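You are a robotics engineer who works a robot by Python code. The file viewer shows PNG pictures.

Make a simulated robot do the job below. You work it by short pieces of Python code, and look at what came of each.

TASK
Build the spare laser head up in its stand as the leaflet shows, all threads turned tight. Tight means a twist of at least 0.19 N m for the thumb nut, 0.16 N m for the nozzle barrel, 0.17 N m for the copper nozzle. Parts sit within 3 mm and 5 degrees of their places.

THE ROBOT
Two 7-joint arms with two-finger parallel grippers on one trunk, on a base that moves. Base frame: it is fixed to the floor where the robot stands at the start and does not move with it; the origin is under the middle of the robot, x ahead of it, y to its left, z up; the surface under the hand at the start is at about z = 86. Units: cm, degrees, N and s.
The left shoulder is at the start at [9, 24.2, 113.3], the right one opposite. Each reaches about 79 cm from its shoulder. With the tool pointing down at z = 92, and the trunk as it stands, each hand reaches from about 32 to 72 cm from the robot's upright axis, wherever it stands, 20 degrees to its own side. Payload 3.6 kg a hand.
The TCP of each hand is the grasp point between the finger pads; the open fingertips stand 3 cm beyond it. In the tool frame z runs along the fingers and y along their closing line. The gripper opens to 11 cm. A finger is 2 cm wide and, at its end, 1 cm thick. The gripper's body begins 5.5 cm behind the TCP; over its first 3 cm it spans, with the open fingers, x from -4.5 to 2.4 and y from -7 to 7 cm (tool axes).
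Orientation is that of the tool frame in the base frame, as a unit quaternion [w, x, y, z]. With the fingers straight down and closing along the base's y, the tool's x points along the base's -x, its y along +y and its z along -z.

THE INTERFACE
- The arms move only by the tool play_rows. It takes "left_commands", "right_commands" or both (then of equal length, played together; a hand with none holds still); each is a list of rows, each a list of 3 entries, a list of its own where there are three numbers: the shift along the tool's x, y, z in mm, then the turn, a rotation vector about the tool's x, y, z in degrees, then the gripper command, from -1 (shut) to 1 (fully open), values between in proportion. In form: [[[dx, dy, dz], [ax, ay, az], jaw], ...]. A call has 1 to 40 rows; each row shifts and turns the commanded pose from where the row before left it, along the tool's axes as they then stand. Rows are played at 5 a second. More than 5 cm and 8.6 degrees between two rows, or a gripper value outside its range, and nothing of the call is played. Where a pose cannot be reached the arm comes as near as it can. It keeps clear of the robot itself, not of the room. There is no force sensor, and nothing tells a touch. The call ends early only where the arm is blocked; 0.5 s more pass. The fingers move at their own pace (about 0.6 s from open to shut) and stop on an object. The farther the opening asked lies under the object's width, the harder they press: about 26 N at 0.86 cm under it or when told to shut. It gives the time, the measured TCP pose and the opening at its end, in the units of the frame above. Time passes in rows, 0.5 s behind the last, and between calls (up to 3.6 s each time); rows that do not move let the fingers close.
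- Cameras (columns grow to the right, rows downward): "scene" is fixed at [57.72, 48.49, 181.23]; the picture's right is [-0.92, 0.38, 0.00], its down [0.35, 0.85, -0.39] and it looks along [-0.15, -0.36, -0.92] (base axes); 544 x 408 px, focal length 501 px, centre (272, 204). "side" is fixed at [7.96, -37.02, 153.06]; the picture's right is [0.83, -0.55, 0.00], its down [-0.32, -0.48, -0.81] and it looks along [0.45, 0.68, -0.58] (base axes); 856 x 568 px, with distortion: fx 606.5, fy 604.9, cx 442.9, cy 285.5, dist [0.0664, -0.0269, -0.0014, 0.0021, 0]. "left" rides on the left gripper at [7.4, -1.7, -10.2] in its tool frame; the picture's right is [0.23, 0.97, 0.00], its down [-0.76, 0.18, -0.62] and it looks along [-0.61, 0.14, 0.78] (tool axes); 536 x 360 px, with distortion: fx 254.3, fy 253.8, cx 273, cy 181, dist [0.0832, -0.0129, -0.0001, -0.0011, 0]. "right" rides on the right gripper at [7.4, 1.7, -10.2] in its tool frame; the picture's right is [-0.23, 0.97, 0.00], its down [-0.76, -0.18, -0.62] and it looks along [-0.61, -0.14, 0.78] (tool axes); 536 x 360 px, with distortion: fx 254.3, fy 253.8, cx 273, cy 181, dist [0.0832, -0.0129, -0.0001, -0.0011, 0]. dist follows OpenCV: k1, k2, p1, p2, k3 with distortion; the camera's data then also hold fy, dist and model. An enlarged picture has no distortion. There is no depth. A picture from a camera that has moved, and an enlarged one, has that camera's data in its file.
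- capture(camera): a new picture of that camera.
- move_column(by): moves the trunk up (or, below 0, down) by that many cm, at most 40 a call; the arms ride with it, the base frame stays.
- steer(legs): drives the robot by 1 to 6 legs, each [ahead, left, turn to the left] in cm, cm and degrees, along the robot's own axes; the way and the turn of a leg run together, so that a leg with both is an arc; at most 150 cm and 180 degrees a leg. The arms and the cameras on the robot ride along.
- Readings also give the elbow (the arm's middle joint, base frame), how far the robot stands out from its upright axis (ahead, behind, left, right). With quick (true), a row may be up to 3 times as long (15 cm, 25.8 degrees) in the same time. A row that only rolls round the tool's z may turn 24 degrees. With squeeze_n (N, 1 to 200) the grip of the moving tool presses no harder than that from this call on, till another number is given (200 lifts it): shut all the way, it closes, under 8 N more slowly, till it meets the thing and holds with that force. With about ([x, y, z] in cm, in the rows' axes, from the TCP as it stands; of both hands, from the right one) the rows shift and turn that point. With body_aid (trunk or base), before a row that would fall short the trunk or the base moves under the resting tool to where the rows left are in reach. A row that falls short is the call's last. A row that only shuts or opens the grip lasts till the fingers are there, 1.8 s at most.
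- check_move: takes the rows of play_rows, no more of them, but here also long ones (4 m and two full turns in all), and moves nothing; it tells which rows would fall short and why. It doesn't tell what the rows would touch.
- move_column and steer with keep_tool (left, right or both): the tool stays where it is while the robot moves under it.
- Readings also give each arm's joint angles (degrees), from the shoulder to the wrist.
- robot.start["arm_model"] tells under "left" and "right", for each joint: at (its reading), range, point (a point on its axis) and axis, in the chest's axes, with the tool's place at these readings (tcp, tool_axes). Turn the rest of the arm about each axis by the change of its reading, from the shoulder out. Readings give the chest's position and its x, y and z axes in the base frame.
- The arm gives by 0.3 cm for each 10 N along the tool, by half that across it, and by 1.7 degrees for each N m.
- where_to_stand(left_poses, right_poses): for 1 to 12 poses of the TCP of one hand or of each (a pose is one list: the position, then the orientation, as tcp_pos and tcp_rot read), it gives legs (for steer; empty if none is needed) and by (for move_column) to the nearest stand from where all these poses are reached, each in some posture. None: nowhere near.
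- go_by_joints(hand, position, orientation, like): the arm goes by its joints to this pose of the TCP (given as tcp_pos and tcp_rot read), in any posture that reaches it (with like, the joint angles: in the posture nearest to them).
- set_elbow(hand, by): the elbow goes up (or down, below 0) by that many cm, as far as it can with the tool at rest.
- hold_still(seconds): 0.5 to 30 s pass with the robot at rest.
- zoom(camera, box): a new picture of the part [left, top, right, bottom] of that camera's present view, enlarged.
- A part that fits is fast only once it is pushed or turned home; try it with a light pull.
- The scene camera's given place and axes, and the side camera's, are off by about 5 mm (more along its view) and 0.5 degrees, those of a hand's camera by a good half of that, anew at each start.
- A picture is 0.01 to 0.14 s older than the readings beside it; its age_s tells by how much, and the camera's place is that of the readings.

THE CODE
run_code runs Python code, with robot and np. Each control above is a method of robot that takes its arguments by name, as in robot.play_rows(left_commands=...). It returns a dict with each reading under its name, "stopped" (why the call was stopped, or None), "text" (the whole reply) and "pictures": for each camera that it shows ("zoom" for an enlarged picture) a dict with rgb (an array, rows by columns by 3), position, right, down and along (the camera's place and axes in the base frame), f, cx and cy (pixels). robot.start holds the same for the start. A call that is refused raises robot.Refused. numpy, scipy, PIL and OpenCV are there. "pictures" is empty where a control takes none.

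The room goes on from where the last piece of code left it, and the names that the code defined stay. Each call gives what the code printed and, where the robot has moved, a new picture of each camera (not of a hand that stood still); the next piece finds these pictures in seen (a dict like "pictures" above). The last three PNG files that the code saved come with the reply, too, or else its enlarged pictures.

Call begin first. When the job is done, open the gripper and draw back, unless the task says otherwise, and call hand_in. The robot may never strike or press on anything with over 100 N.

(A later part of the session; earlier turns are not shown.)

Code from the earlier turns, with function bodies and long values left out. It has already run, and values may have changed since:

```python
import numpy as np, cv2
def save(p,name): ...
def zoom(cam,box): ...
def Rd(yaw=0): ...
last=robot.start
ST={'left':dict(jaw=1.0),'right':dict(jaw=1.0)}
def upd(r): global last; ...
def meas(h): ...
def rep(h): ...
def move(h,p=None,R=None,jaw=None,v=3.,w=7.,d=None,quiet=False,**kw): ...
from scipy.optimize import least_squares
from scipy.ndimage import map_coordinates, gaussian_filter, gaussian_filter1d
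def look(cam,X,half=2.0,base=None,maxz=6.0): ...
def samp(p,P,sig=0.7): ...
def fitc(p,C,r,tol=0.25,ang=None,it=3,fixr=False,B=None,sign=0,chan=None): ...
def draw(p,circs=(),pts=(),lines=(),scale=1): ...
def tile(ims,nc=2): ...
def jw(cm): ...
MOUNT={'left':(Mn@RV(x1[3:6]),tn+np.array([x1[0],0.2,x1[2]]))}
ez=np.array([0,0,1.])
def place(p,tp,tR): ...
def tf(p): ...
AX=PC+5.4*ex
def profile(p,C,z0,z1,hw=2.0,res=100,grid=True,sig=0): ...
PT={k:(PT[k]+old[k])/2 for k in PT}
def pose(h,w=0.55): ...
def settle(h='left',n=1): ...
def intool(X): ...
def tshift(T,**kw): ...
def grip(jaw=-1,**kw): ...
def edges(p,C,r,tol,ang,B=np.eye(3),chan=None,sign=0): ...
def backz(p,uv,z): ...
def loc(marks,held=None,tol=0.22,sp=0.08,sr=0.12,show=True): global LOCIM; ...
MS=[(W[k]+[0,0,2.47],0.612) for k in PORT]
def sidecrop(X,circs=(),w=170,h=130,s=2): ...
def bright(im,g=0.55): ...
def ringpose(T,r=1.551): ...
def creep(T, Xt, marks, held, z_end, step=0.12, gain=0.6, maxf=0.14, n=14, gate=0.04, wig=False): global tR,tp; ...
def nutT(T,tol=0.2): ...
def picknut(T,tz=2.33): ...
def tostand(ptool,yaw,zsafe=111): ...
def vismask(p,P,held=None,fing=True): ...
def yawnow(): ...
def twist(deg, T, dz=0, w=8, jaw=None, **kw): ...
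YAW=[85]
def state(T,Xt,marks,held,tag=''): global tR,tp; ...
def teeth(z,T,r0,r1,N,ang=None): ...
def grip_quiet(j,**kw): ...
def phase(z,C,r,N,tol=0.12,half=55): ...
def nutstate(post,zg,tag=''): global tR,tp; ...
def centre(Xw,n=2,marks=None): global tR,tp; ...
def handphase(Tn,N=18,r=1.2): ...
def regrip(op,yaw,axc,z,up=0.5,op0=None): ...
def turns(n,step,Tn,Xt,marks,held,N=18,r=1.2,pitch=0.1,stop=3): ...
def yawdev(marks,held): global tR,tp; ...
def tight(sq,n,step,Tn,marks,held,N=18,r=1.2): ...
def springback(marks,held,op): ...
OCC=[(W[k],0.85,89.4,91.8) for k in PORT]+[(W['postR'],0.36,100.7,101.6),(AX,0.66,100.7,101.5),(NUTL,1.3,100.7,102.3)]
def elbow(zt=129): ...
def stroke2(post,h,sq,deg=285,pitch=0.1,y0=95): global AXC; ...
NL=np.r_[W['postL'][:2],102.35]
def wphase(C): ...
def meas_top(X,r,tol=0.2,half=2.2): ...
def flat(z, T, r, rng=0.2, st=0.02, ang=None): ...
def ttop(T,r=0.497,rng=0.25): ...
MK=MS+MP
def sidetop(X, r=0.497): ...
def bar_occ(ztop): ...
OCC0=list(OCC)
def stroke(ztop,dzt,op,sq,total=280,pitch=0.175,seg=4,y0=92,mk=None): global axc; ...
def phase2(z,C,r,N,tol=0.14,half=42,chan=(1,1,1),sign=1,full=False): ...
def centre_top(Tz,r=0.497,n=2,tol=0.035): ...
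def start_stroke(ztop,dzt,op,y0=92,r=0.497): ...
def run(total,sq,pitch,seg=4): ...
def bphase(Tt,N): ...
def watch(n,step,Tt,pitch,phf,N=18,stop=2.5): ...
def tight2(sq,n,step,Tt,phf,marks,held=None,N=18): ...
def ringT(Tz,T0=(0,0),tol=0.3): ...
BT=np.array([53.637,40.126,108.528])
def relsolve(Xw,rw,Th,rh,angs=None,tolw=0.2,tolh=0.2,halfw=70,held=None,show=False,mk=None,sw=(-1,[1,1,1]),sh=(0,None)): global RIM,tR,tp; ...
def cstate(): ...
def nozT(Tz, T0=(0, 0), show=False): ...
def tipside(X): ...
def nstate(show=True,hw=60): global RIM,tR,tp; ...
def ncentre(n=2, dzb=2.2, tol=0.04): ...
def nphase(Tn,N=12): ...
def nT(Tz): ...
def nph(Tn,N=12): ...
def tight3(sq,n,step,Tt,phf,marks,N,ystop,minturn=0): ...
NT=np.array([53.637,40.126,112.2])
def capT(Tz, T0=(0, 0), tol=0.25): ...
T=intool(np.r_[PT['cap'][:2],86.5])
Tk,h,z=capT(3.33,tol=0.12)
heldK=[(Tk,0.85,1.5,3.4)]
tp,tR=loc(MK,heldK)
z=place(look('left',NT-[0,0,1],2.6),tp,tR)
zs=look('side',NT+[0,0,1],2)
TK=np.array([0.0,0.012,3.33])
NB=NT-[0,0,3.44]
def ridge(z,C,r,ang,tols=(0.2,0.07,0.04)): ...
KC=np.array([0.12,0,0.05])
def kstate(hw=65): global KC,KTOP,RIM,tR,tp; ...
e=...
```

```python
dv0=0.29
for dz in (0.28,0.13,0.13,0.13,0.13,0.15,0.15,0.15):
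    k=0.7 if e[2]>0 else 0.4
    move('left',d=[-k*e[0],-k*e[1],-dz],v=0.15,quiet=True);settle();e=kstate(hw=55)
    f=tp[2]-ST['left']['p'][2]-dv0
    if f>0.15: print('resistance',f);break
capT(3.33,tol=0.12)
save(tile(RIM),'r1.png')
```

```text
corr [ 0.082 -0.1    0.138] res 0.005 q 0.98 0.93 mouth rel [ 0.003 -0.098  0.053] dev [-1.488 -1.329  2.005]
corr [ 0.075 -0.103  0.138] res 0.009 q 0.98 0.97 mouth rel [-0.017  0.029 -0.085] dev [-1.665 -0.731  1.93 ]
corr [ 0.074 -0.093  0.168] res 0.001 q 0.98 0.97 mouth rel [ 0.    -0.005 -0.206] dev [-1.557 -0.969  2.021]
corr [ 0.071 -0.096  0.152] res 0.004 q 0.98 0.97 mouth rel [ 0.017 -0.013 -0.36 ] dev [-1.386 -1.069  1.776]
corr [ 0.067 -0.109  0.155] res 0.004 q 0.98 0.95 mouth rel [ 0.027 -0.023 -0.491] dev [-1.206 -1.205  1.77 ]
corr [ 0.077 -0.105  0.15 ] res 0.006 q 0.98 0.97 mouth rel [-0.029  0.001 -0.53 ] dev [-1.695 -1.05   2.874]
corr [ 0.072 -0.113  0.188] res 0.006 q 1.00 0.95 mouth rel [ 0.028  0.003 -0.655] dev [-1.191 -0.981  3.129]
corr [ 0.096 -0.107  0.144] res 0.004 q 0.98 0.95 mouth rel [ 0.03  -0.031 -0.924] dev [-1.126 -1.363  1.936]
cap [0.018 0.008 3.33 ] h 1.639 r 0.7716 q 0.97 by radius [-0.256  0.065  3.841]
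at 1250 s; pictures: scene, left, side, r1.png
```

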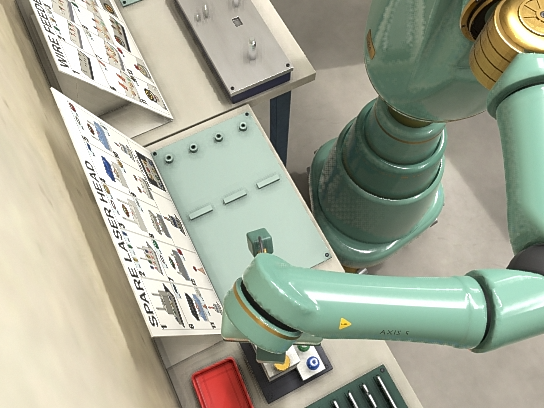

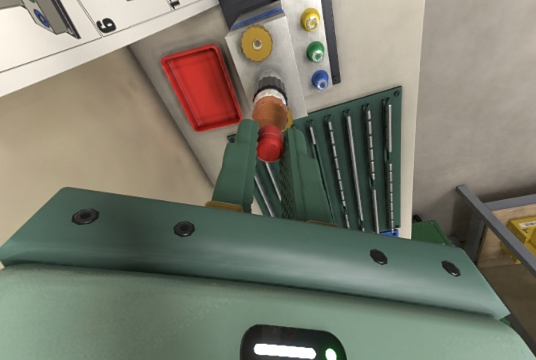

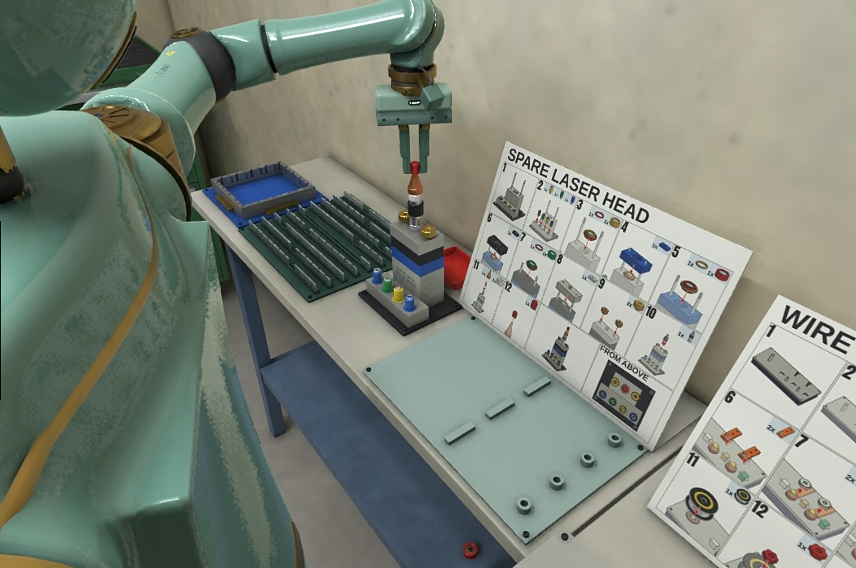

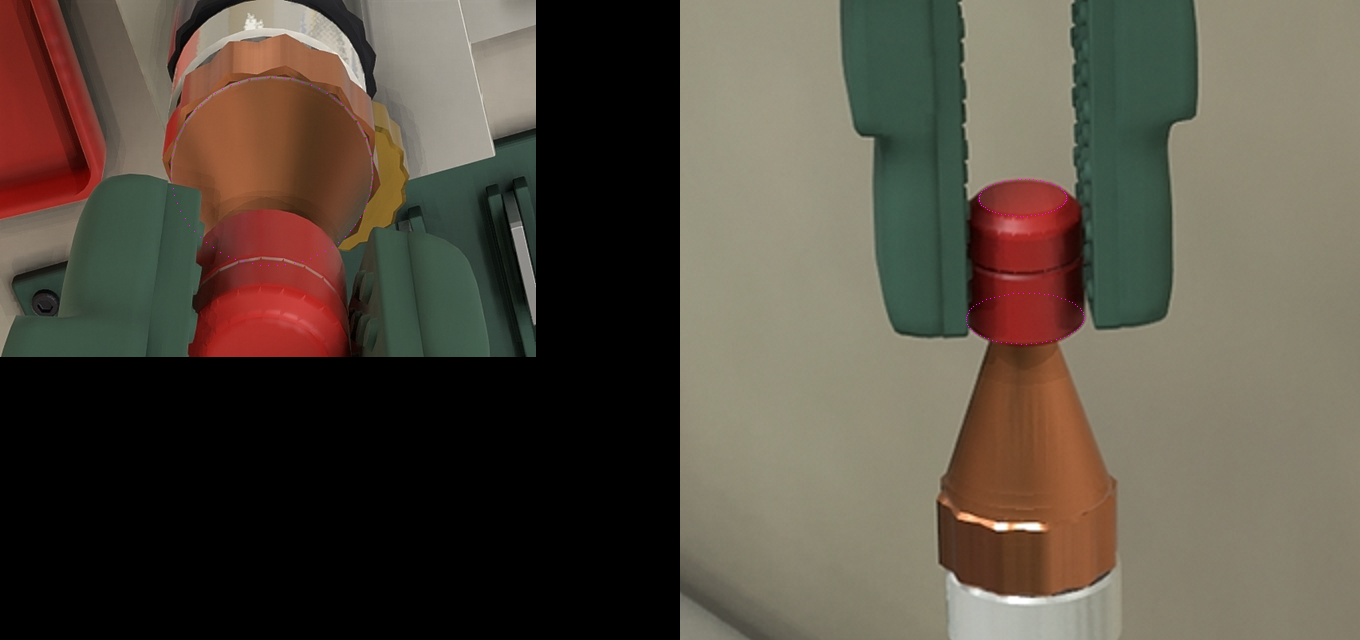

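```python
dv0=0.19
for dz in (0.12,0.12,0.12,0.12,0.12,0.1,0.1):
    move('left',d=[-0.3*e[0],-0.3*e[1],-dz],v=0.12,quiet=True);settle();e=kstate(hw=50)
    f=tp[2]-ST['left']['p'][2]-dv0;print('   load N %.1f'%(33*f),'cap top (side)',KTOP)
    if f>0.45: break
capT(3.33,tol=0.12)
save(tile(RIM),'r1.png')
```

```text
corr [ 0.087 -0.092  0.166] res 0.005 q 1.00 0.95 mouth rel [ 0.005  0.004 -0.947] dev [-1.282 -1.108  2.913]
   load N 3.3 cap top (side) [ 53.713  40.237 112.937]
corr [ 0.054 -0.111  0.164] res 0.004 q 1.00 0.95 mouth rel [ 0.015 -0.01  -0.985] dev [-1.127 -1.235  3.731]
   load N 6.0 cap top (side) [ 53.727  40.22  112.901]
corr [ 0.064 -0.086  0.148] res 0.001 q 0.96 0.90 mouth rel [ 0.02  -0.023 -0.994] dev [-1.087 -1.432  4.838]
   load N 9.7 cap top (side) [ 53.71   40.167 112.908]
corr [ 0.082 -0.096  0.15 ] res 0.000 q 1.00 0.90 mouth rel [ 0.    -0.031 -1.002] dev [-1.361 -1.556  5.962]
   load N 13.4 cap top (side) [ 53.69   40.174 112.898]
corr [ 0.103 -0.107  0.136] res 0.006 q 1.00 0.82 mouth rel [ 0.005 -0.034 -1.   ] dev [-1.347 -1.673  7.173]
   load N 17.4 cap top (side) [ 53.675  40.132 112.914]
cap [0.017 0.008 3.33 ] h 1.641 r 0.7713 q 0.97 by radius [-0.259  0.065  3.846]
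at 1254 s; pictures: scene, side, r1.png
```

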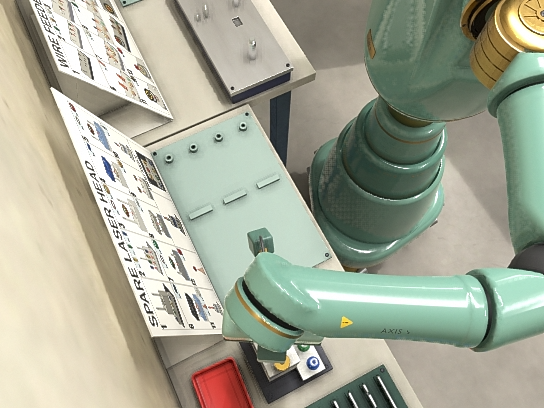

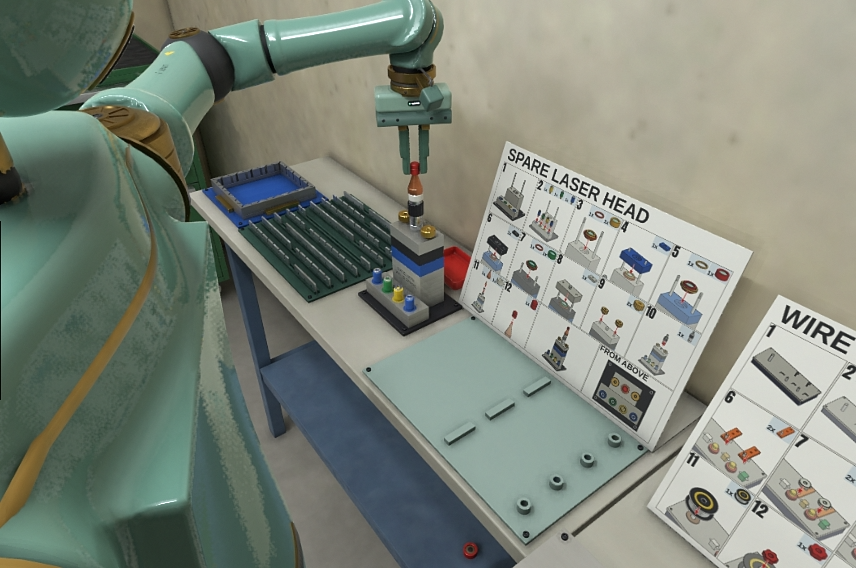

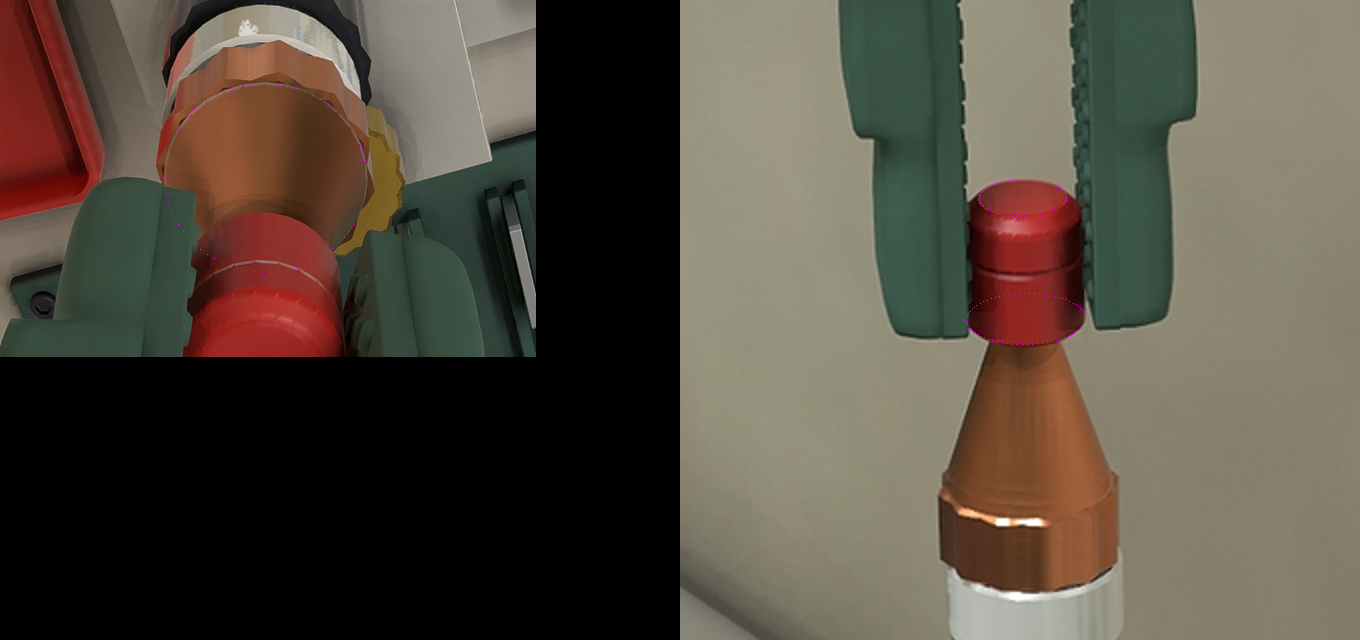

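```python
move('left',d=[0,0.02,-0.15],v=0.12,quiet=True);settle();e=kstate(hw=50);print('load',33*(tp[2]-ST['left']['p'][2]-dv0))
f=tp[2]-ST['left']['p'][2]-dv0
move('left',d=[0,0,f],v=0.15,quiet=True);settle();e=kstate(hw=50);print('load',33*(tp[2]-ST['left']['p'][2]-dv0),KTOP)
move('left',d=[0,0,0.09],v=0.1,quiet=True);settle();e=kstate(hw=50);print('load',33*(tp[2]-ST['left']['p'][2]-dv0),KTOP)
capT(3.33,tol=0.12)
save(tile(RIM),'r1.png')
```

```text
corr [ 0.04  -0.143  0.272] res 0.049 q 1.00 0.70 mouth rel [-0.032 -0.063 -1.024] dev [-1.666 -2.171  8.441]
load 21.584277143711457
corr [ 0.032 -0.156  0.293] res 0.040 q 0.96 0.75 mouth rel [-0.054 -0.089 -0.904] dev [-1.707 -2.381  3.099]
load 3.956035863637378 [ 53.846  40.45  112.853]
corr [ 0.042 -0.158  0.301] res 0.037 q 0.96 0.85 mouth rel [-0.056 -0.098 -0.886] dev [-1.745 -2.476  2.377]
load 1.575611048528923 [ 53.835  40.437 112.863]
cap [-0.078  0.03   3.33 ] h 1.610 r 0.7963 q 0.90 by radius [-0.113  0.037  3.395]
at 1257 s; pictures: scene, side, r1.png
```

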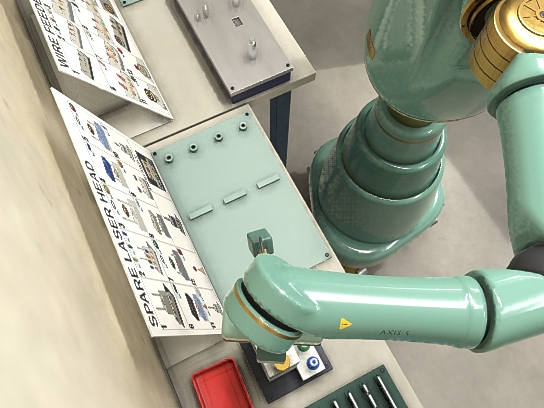

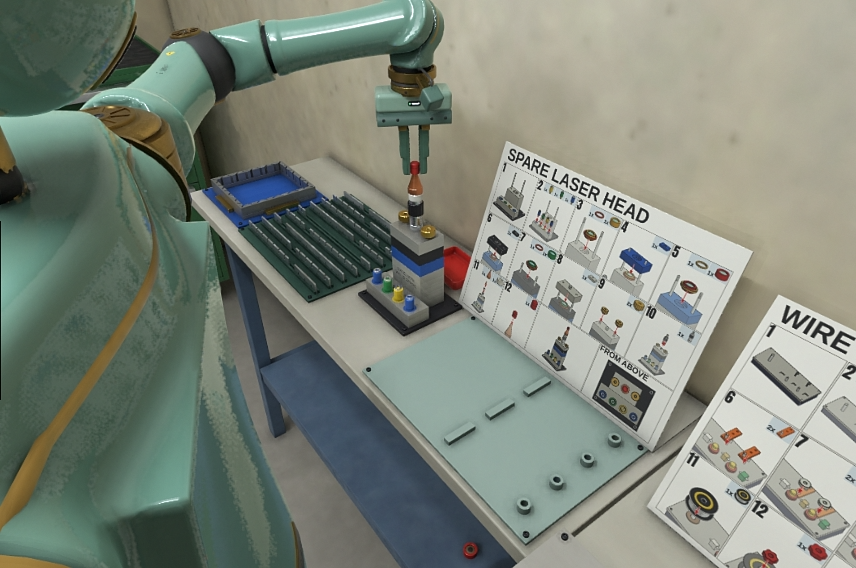

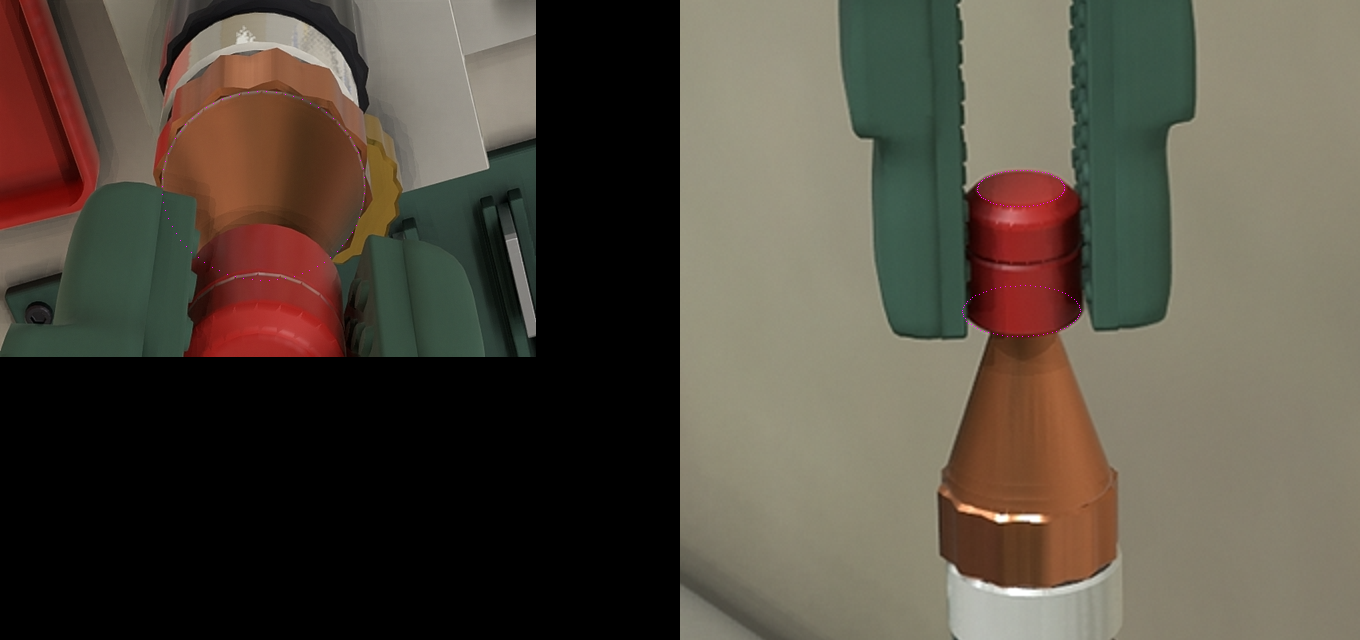

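```python
def capz():
    X=NT+[0,0,0.75];zs=look('side',X,2);d=X-zs['position'];d[2]=0;d/=np.linalg.norm(d);a=np.array([d[1],-d[0],0])
    zz=np.linspace(-0.3,0.7,101);P=X+zz[:,None,None]*ez+np.linspace(-0.1,0.1,5)[None,:,None]*a
    I=samp(zs,P,0.5).mean(1);g=-gaussian_filter1d(I[:,0]-I[:,1],1.5,order=1);w=np.clip(g-0.6*g.max(),0,None)
    return X[2]+(zz*w).sum()/w.sum()-0.58*0.447,zs
def kload():
    tp,tR=loc(MK,heldK,show=False);return 33*(tp[2]+0.15-ST['left']['p'][2]-dv0)
print(capz()[0],kload())
move('left',d=[0,0,0.05],v=0.1,quiet=True);settle();print('pull',capz()[0],kload())
move('left',d=[0,0,-0.45],v=0.12,quiet=True);settle();print('push',capz()[0],kload())
move('left',d=[0,0,0.28],v=0.12,quiet=True);settle();print('rest',capz()[0],kload())
grip_quiet(jw(3.0),squeeze_n=200);move('left',np.r_[ST['left']['p'][:2],119],v=1,quiet=True);settle()
zc,zs=capz();print('free',zc);rep('left')
zs=look('side',NT-[0,0,2],2);save(profile(zs,NT,105.5,114,hw=2.5,res=110),'r2.png')
```

```text
113.02512564584079 -3.383006079551667
pull 113.02717751215924 -5.418642954225779
push 113.02350100465289 8.674632050194898
rest 113.02575552603565 -0.21756504110210934
free 113.02131712278832
left p [ 53.62  40.26 118.96] err(mm) [-1.331 -0.211 -0.4  ] rot [-0.158  0.035 -0.576] open 3.06 J [100.7, 83.2, -80.5, 89.4, 140.9, -134.6, 138.4] stop None
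at 1263 s; pictures: scene, left, side, r2.png
```

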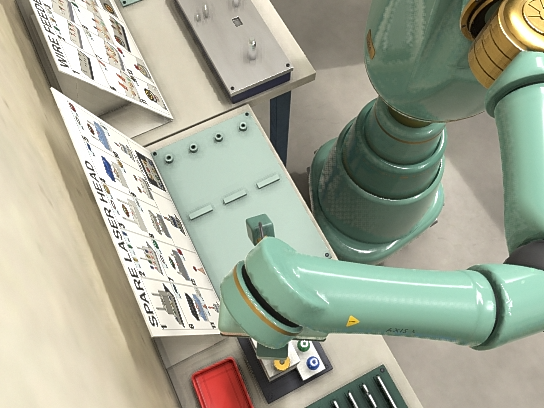

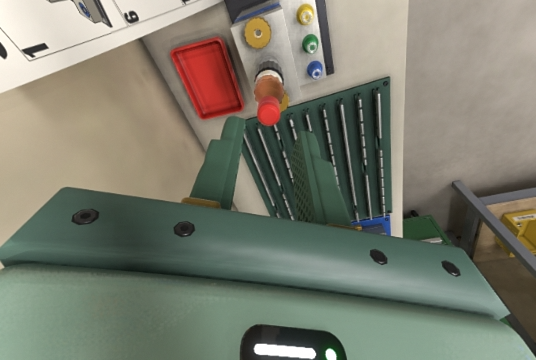

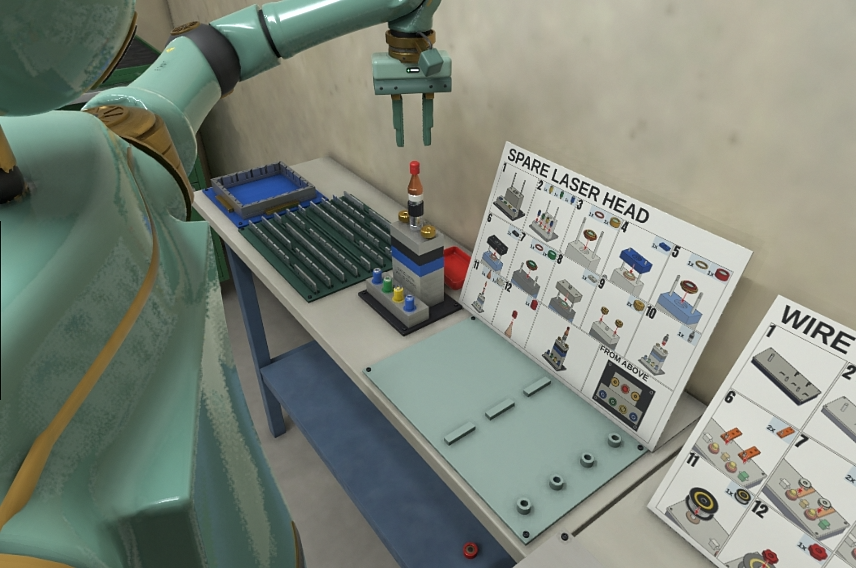

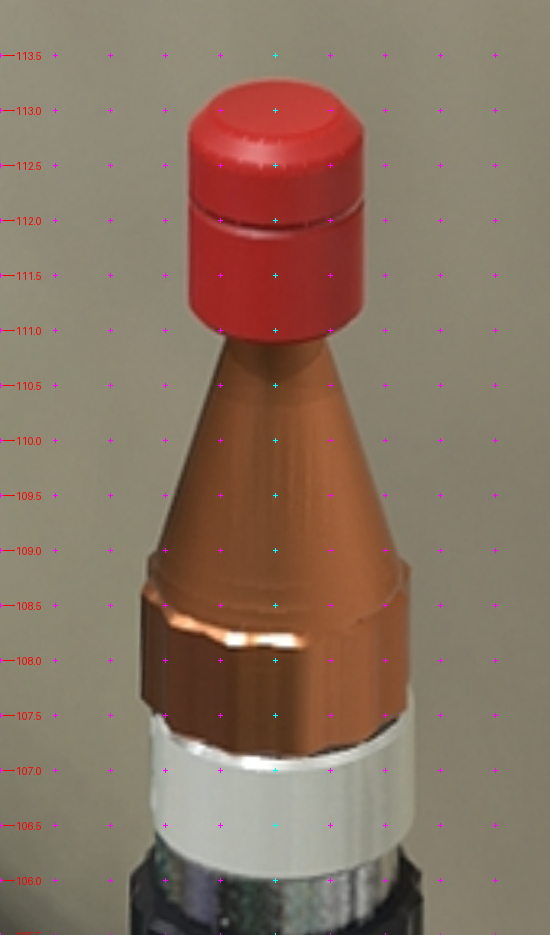

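```python
move('left',[46,36,120],Rd(4),jaw=jw(6),quiet=True);settle()
zl=look('left',np.r_[AX[:2],100],10);save(zl,'r3.png')
move('left',[36,34,120],Rd(4),jaw=1,quiet=True);settle();rep('left')
zs=look('side',np.r_[51.5,40,100],15);save(zs,'r1.png')
a=zoom('side',[525,318,665,432]);save(a,'r2.png')
for C,r in MS:
    z=look('side',C,2);C1,r_,f=fitc(z,C,r,0.15);print('fitting top vs stored',C1-C,round(r_,3),f)
print(sidetop(NL,0.43)[0] if False else '',capz()[0])
```

```text
left p [ 35.81  34.16 119.97] err(mm) [-1.9  1.6 -0.3] rot [ 0.11   0.118 -0.563] open 10.97 J [91.5, 105.8, -63.7, 133.6, 157.8, -135.2, 102.0] stop None
fitting top vs stored [ 0.011 -0.051  0.   ] 0.627 0.8666666666666667
fitting top vs stored [ 0.01  -0.047  0.   ] 0.624 0.7833333333333333
fitting top vs stored [-0.002 -0.032  0.   ] 0.588 0.6416666666666667
fitting top vs stored [ 0.03  -0.031  0.   ] 0.586 0.75
 113.02256630122201
at 1267 s; pictures: scene, left, side, r3.png, r1.png, r2.png
```

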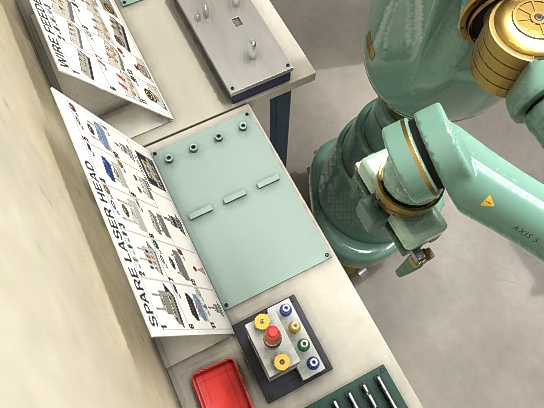

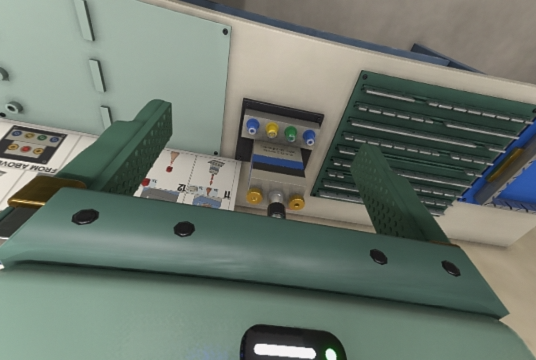

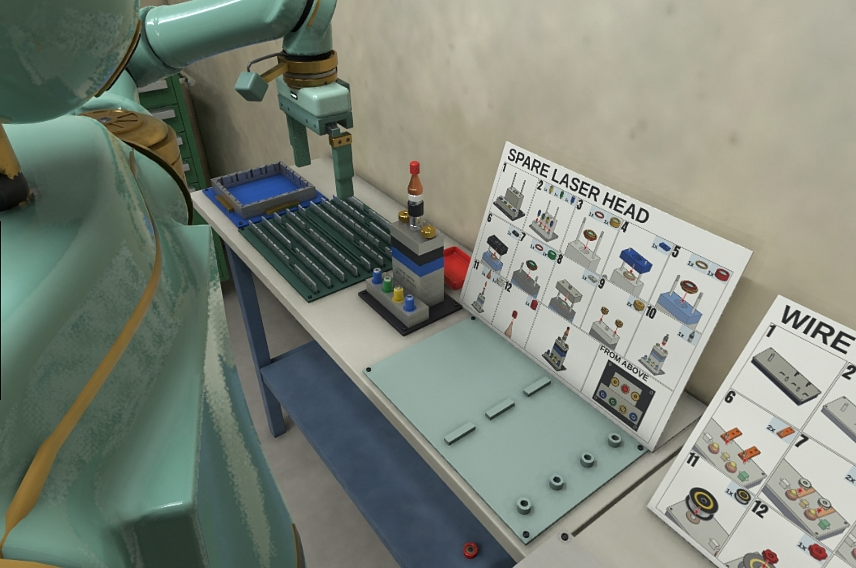

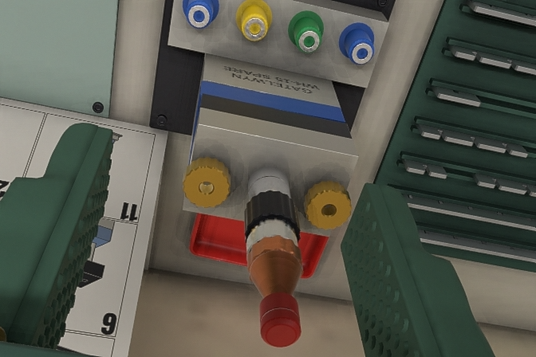

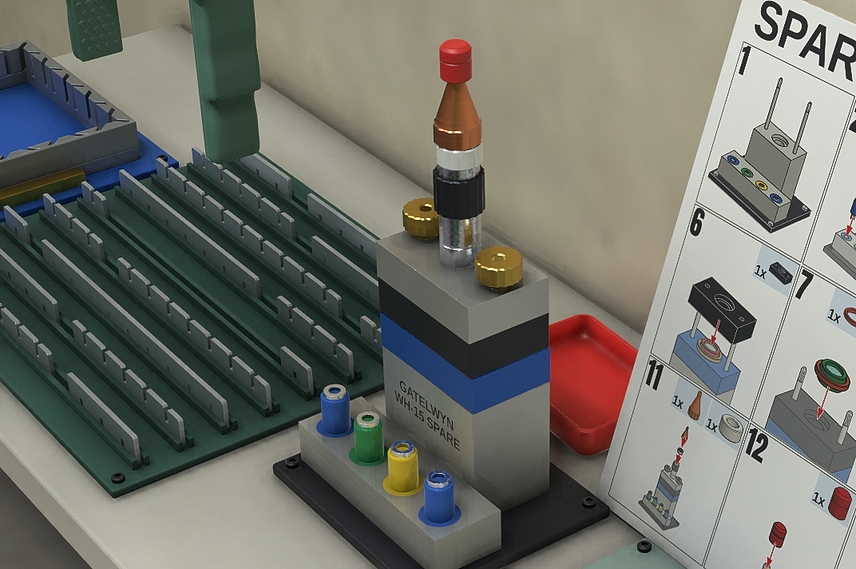

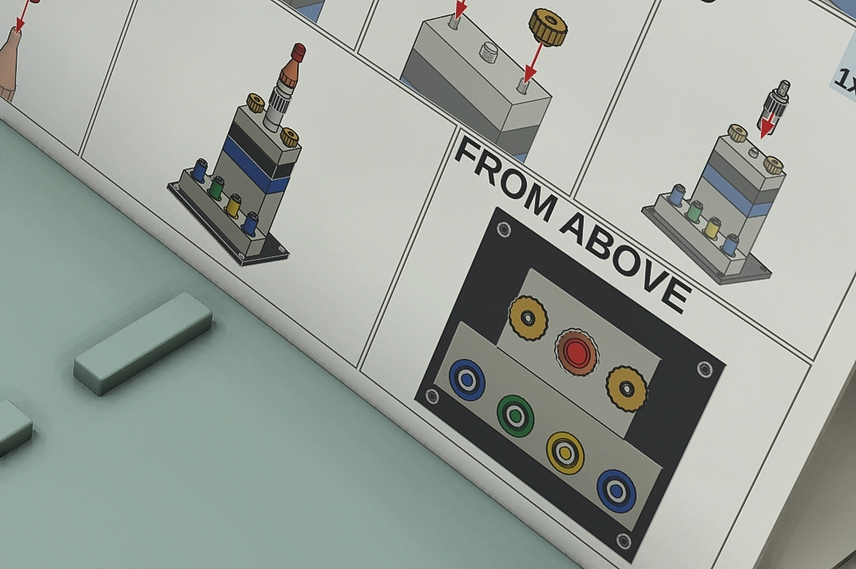

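```python
r=upd(robot.hold_still(seconds=3));print(r['left_opening'],r['right_opening'],meas('left')[0],meas('right')[0]);print(capz()[0])
save(look('side',np.r_[51.5,40,100],15),'r1.png')
```

```text
10.97 10.99 [ 35.79  34.16 119.98] [ 10.69 -45.35 108.92]
113.0226326486174
at 1270 s; pictures: scene, side, r1.png
```

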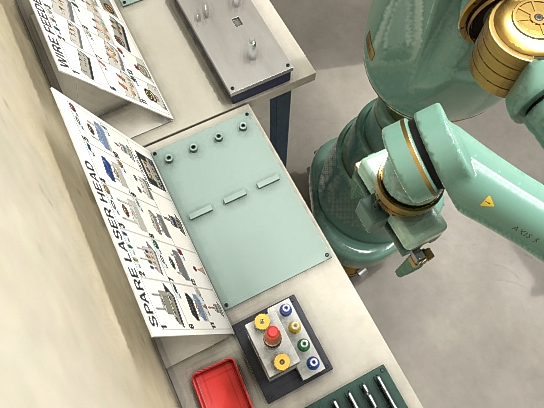

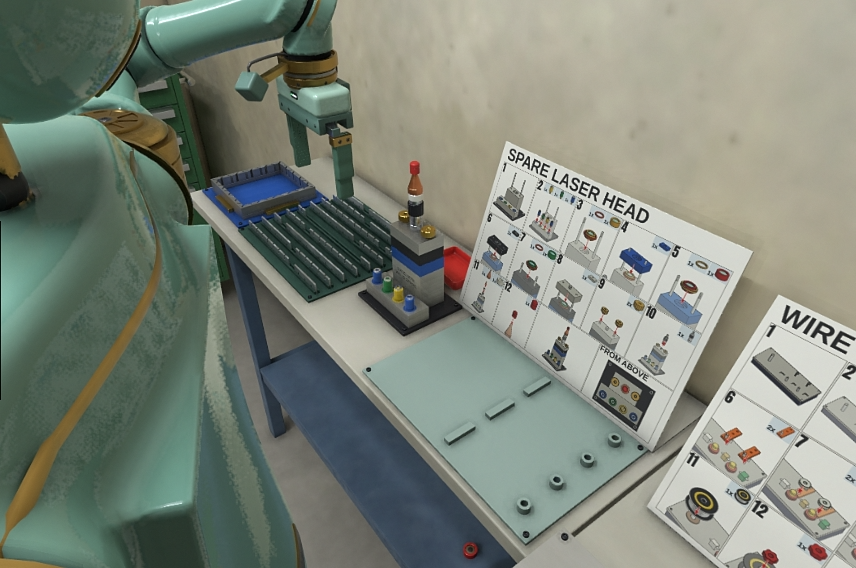

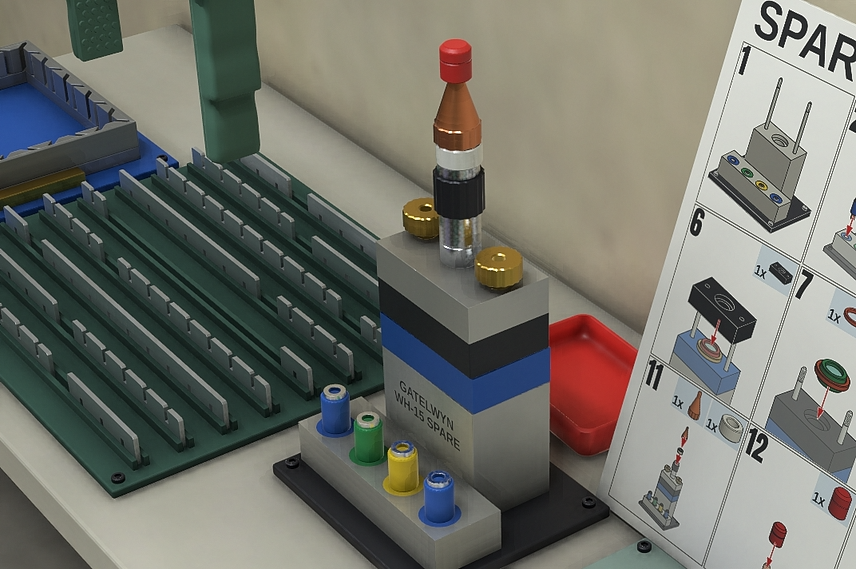

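Request:
hand_in()

```text
Handed in.
```

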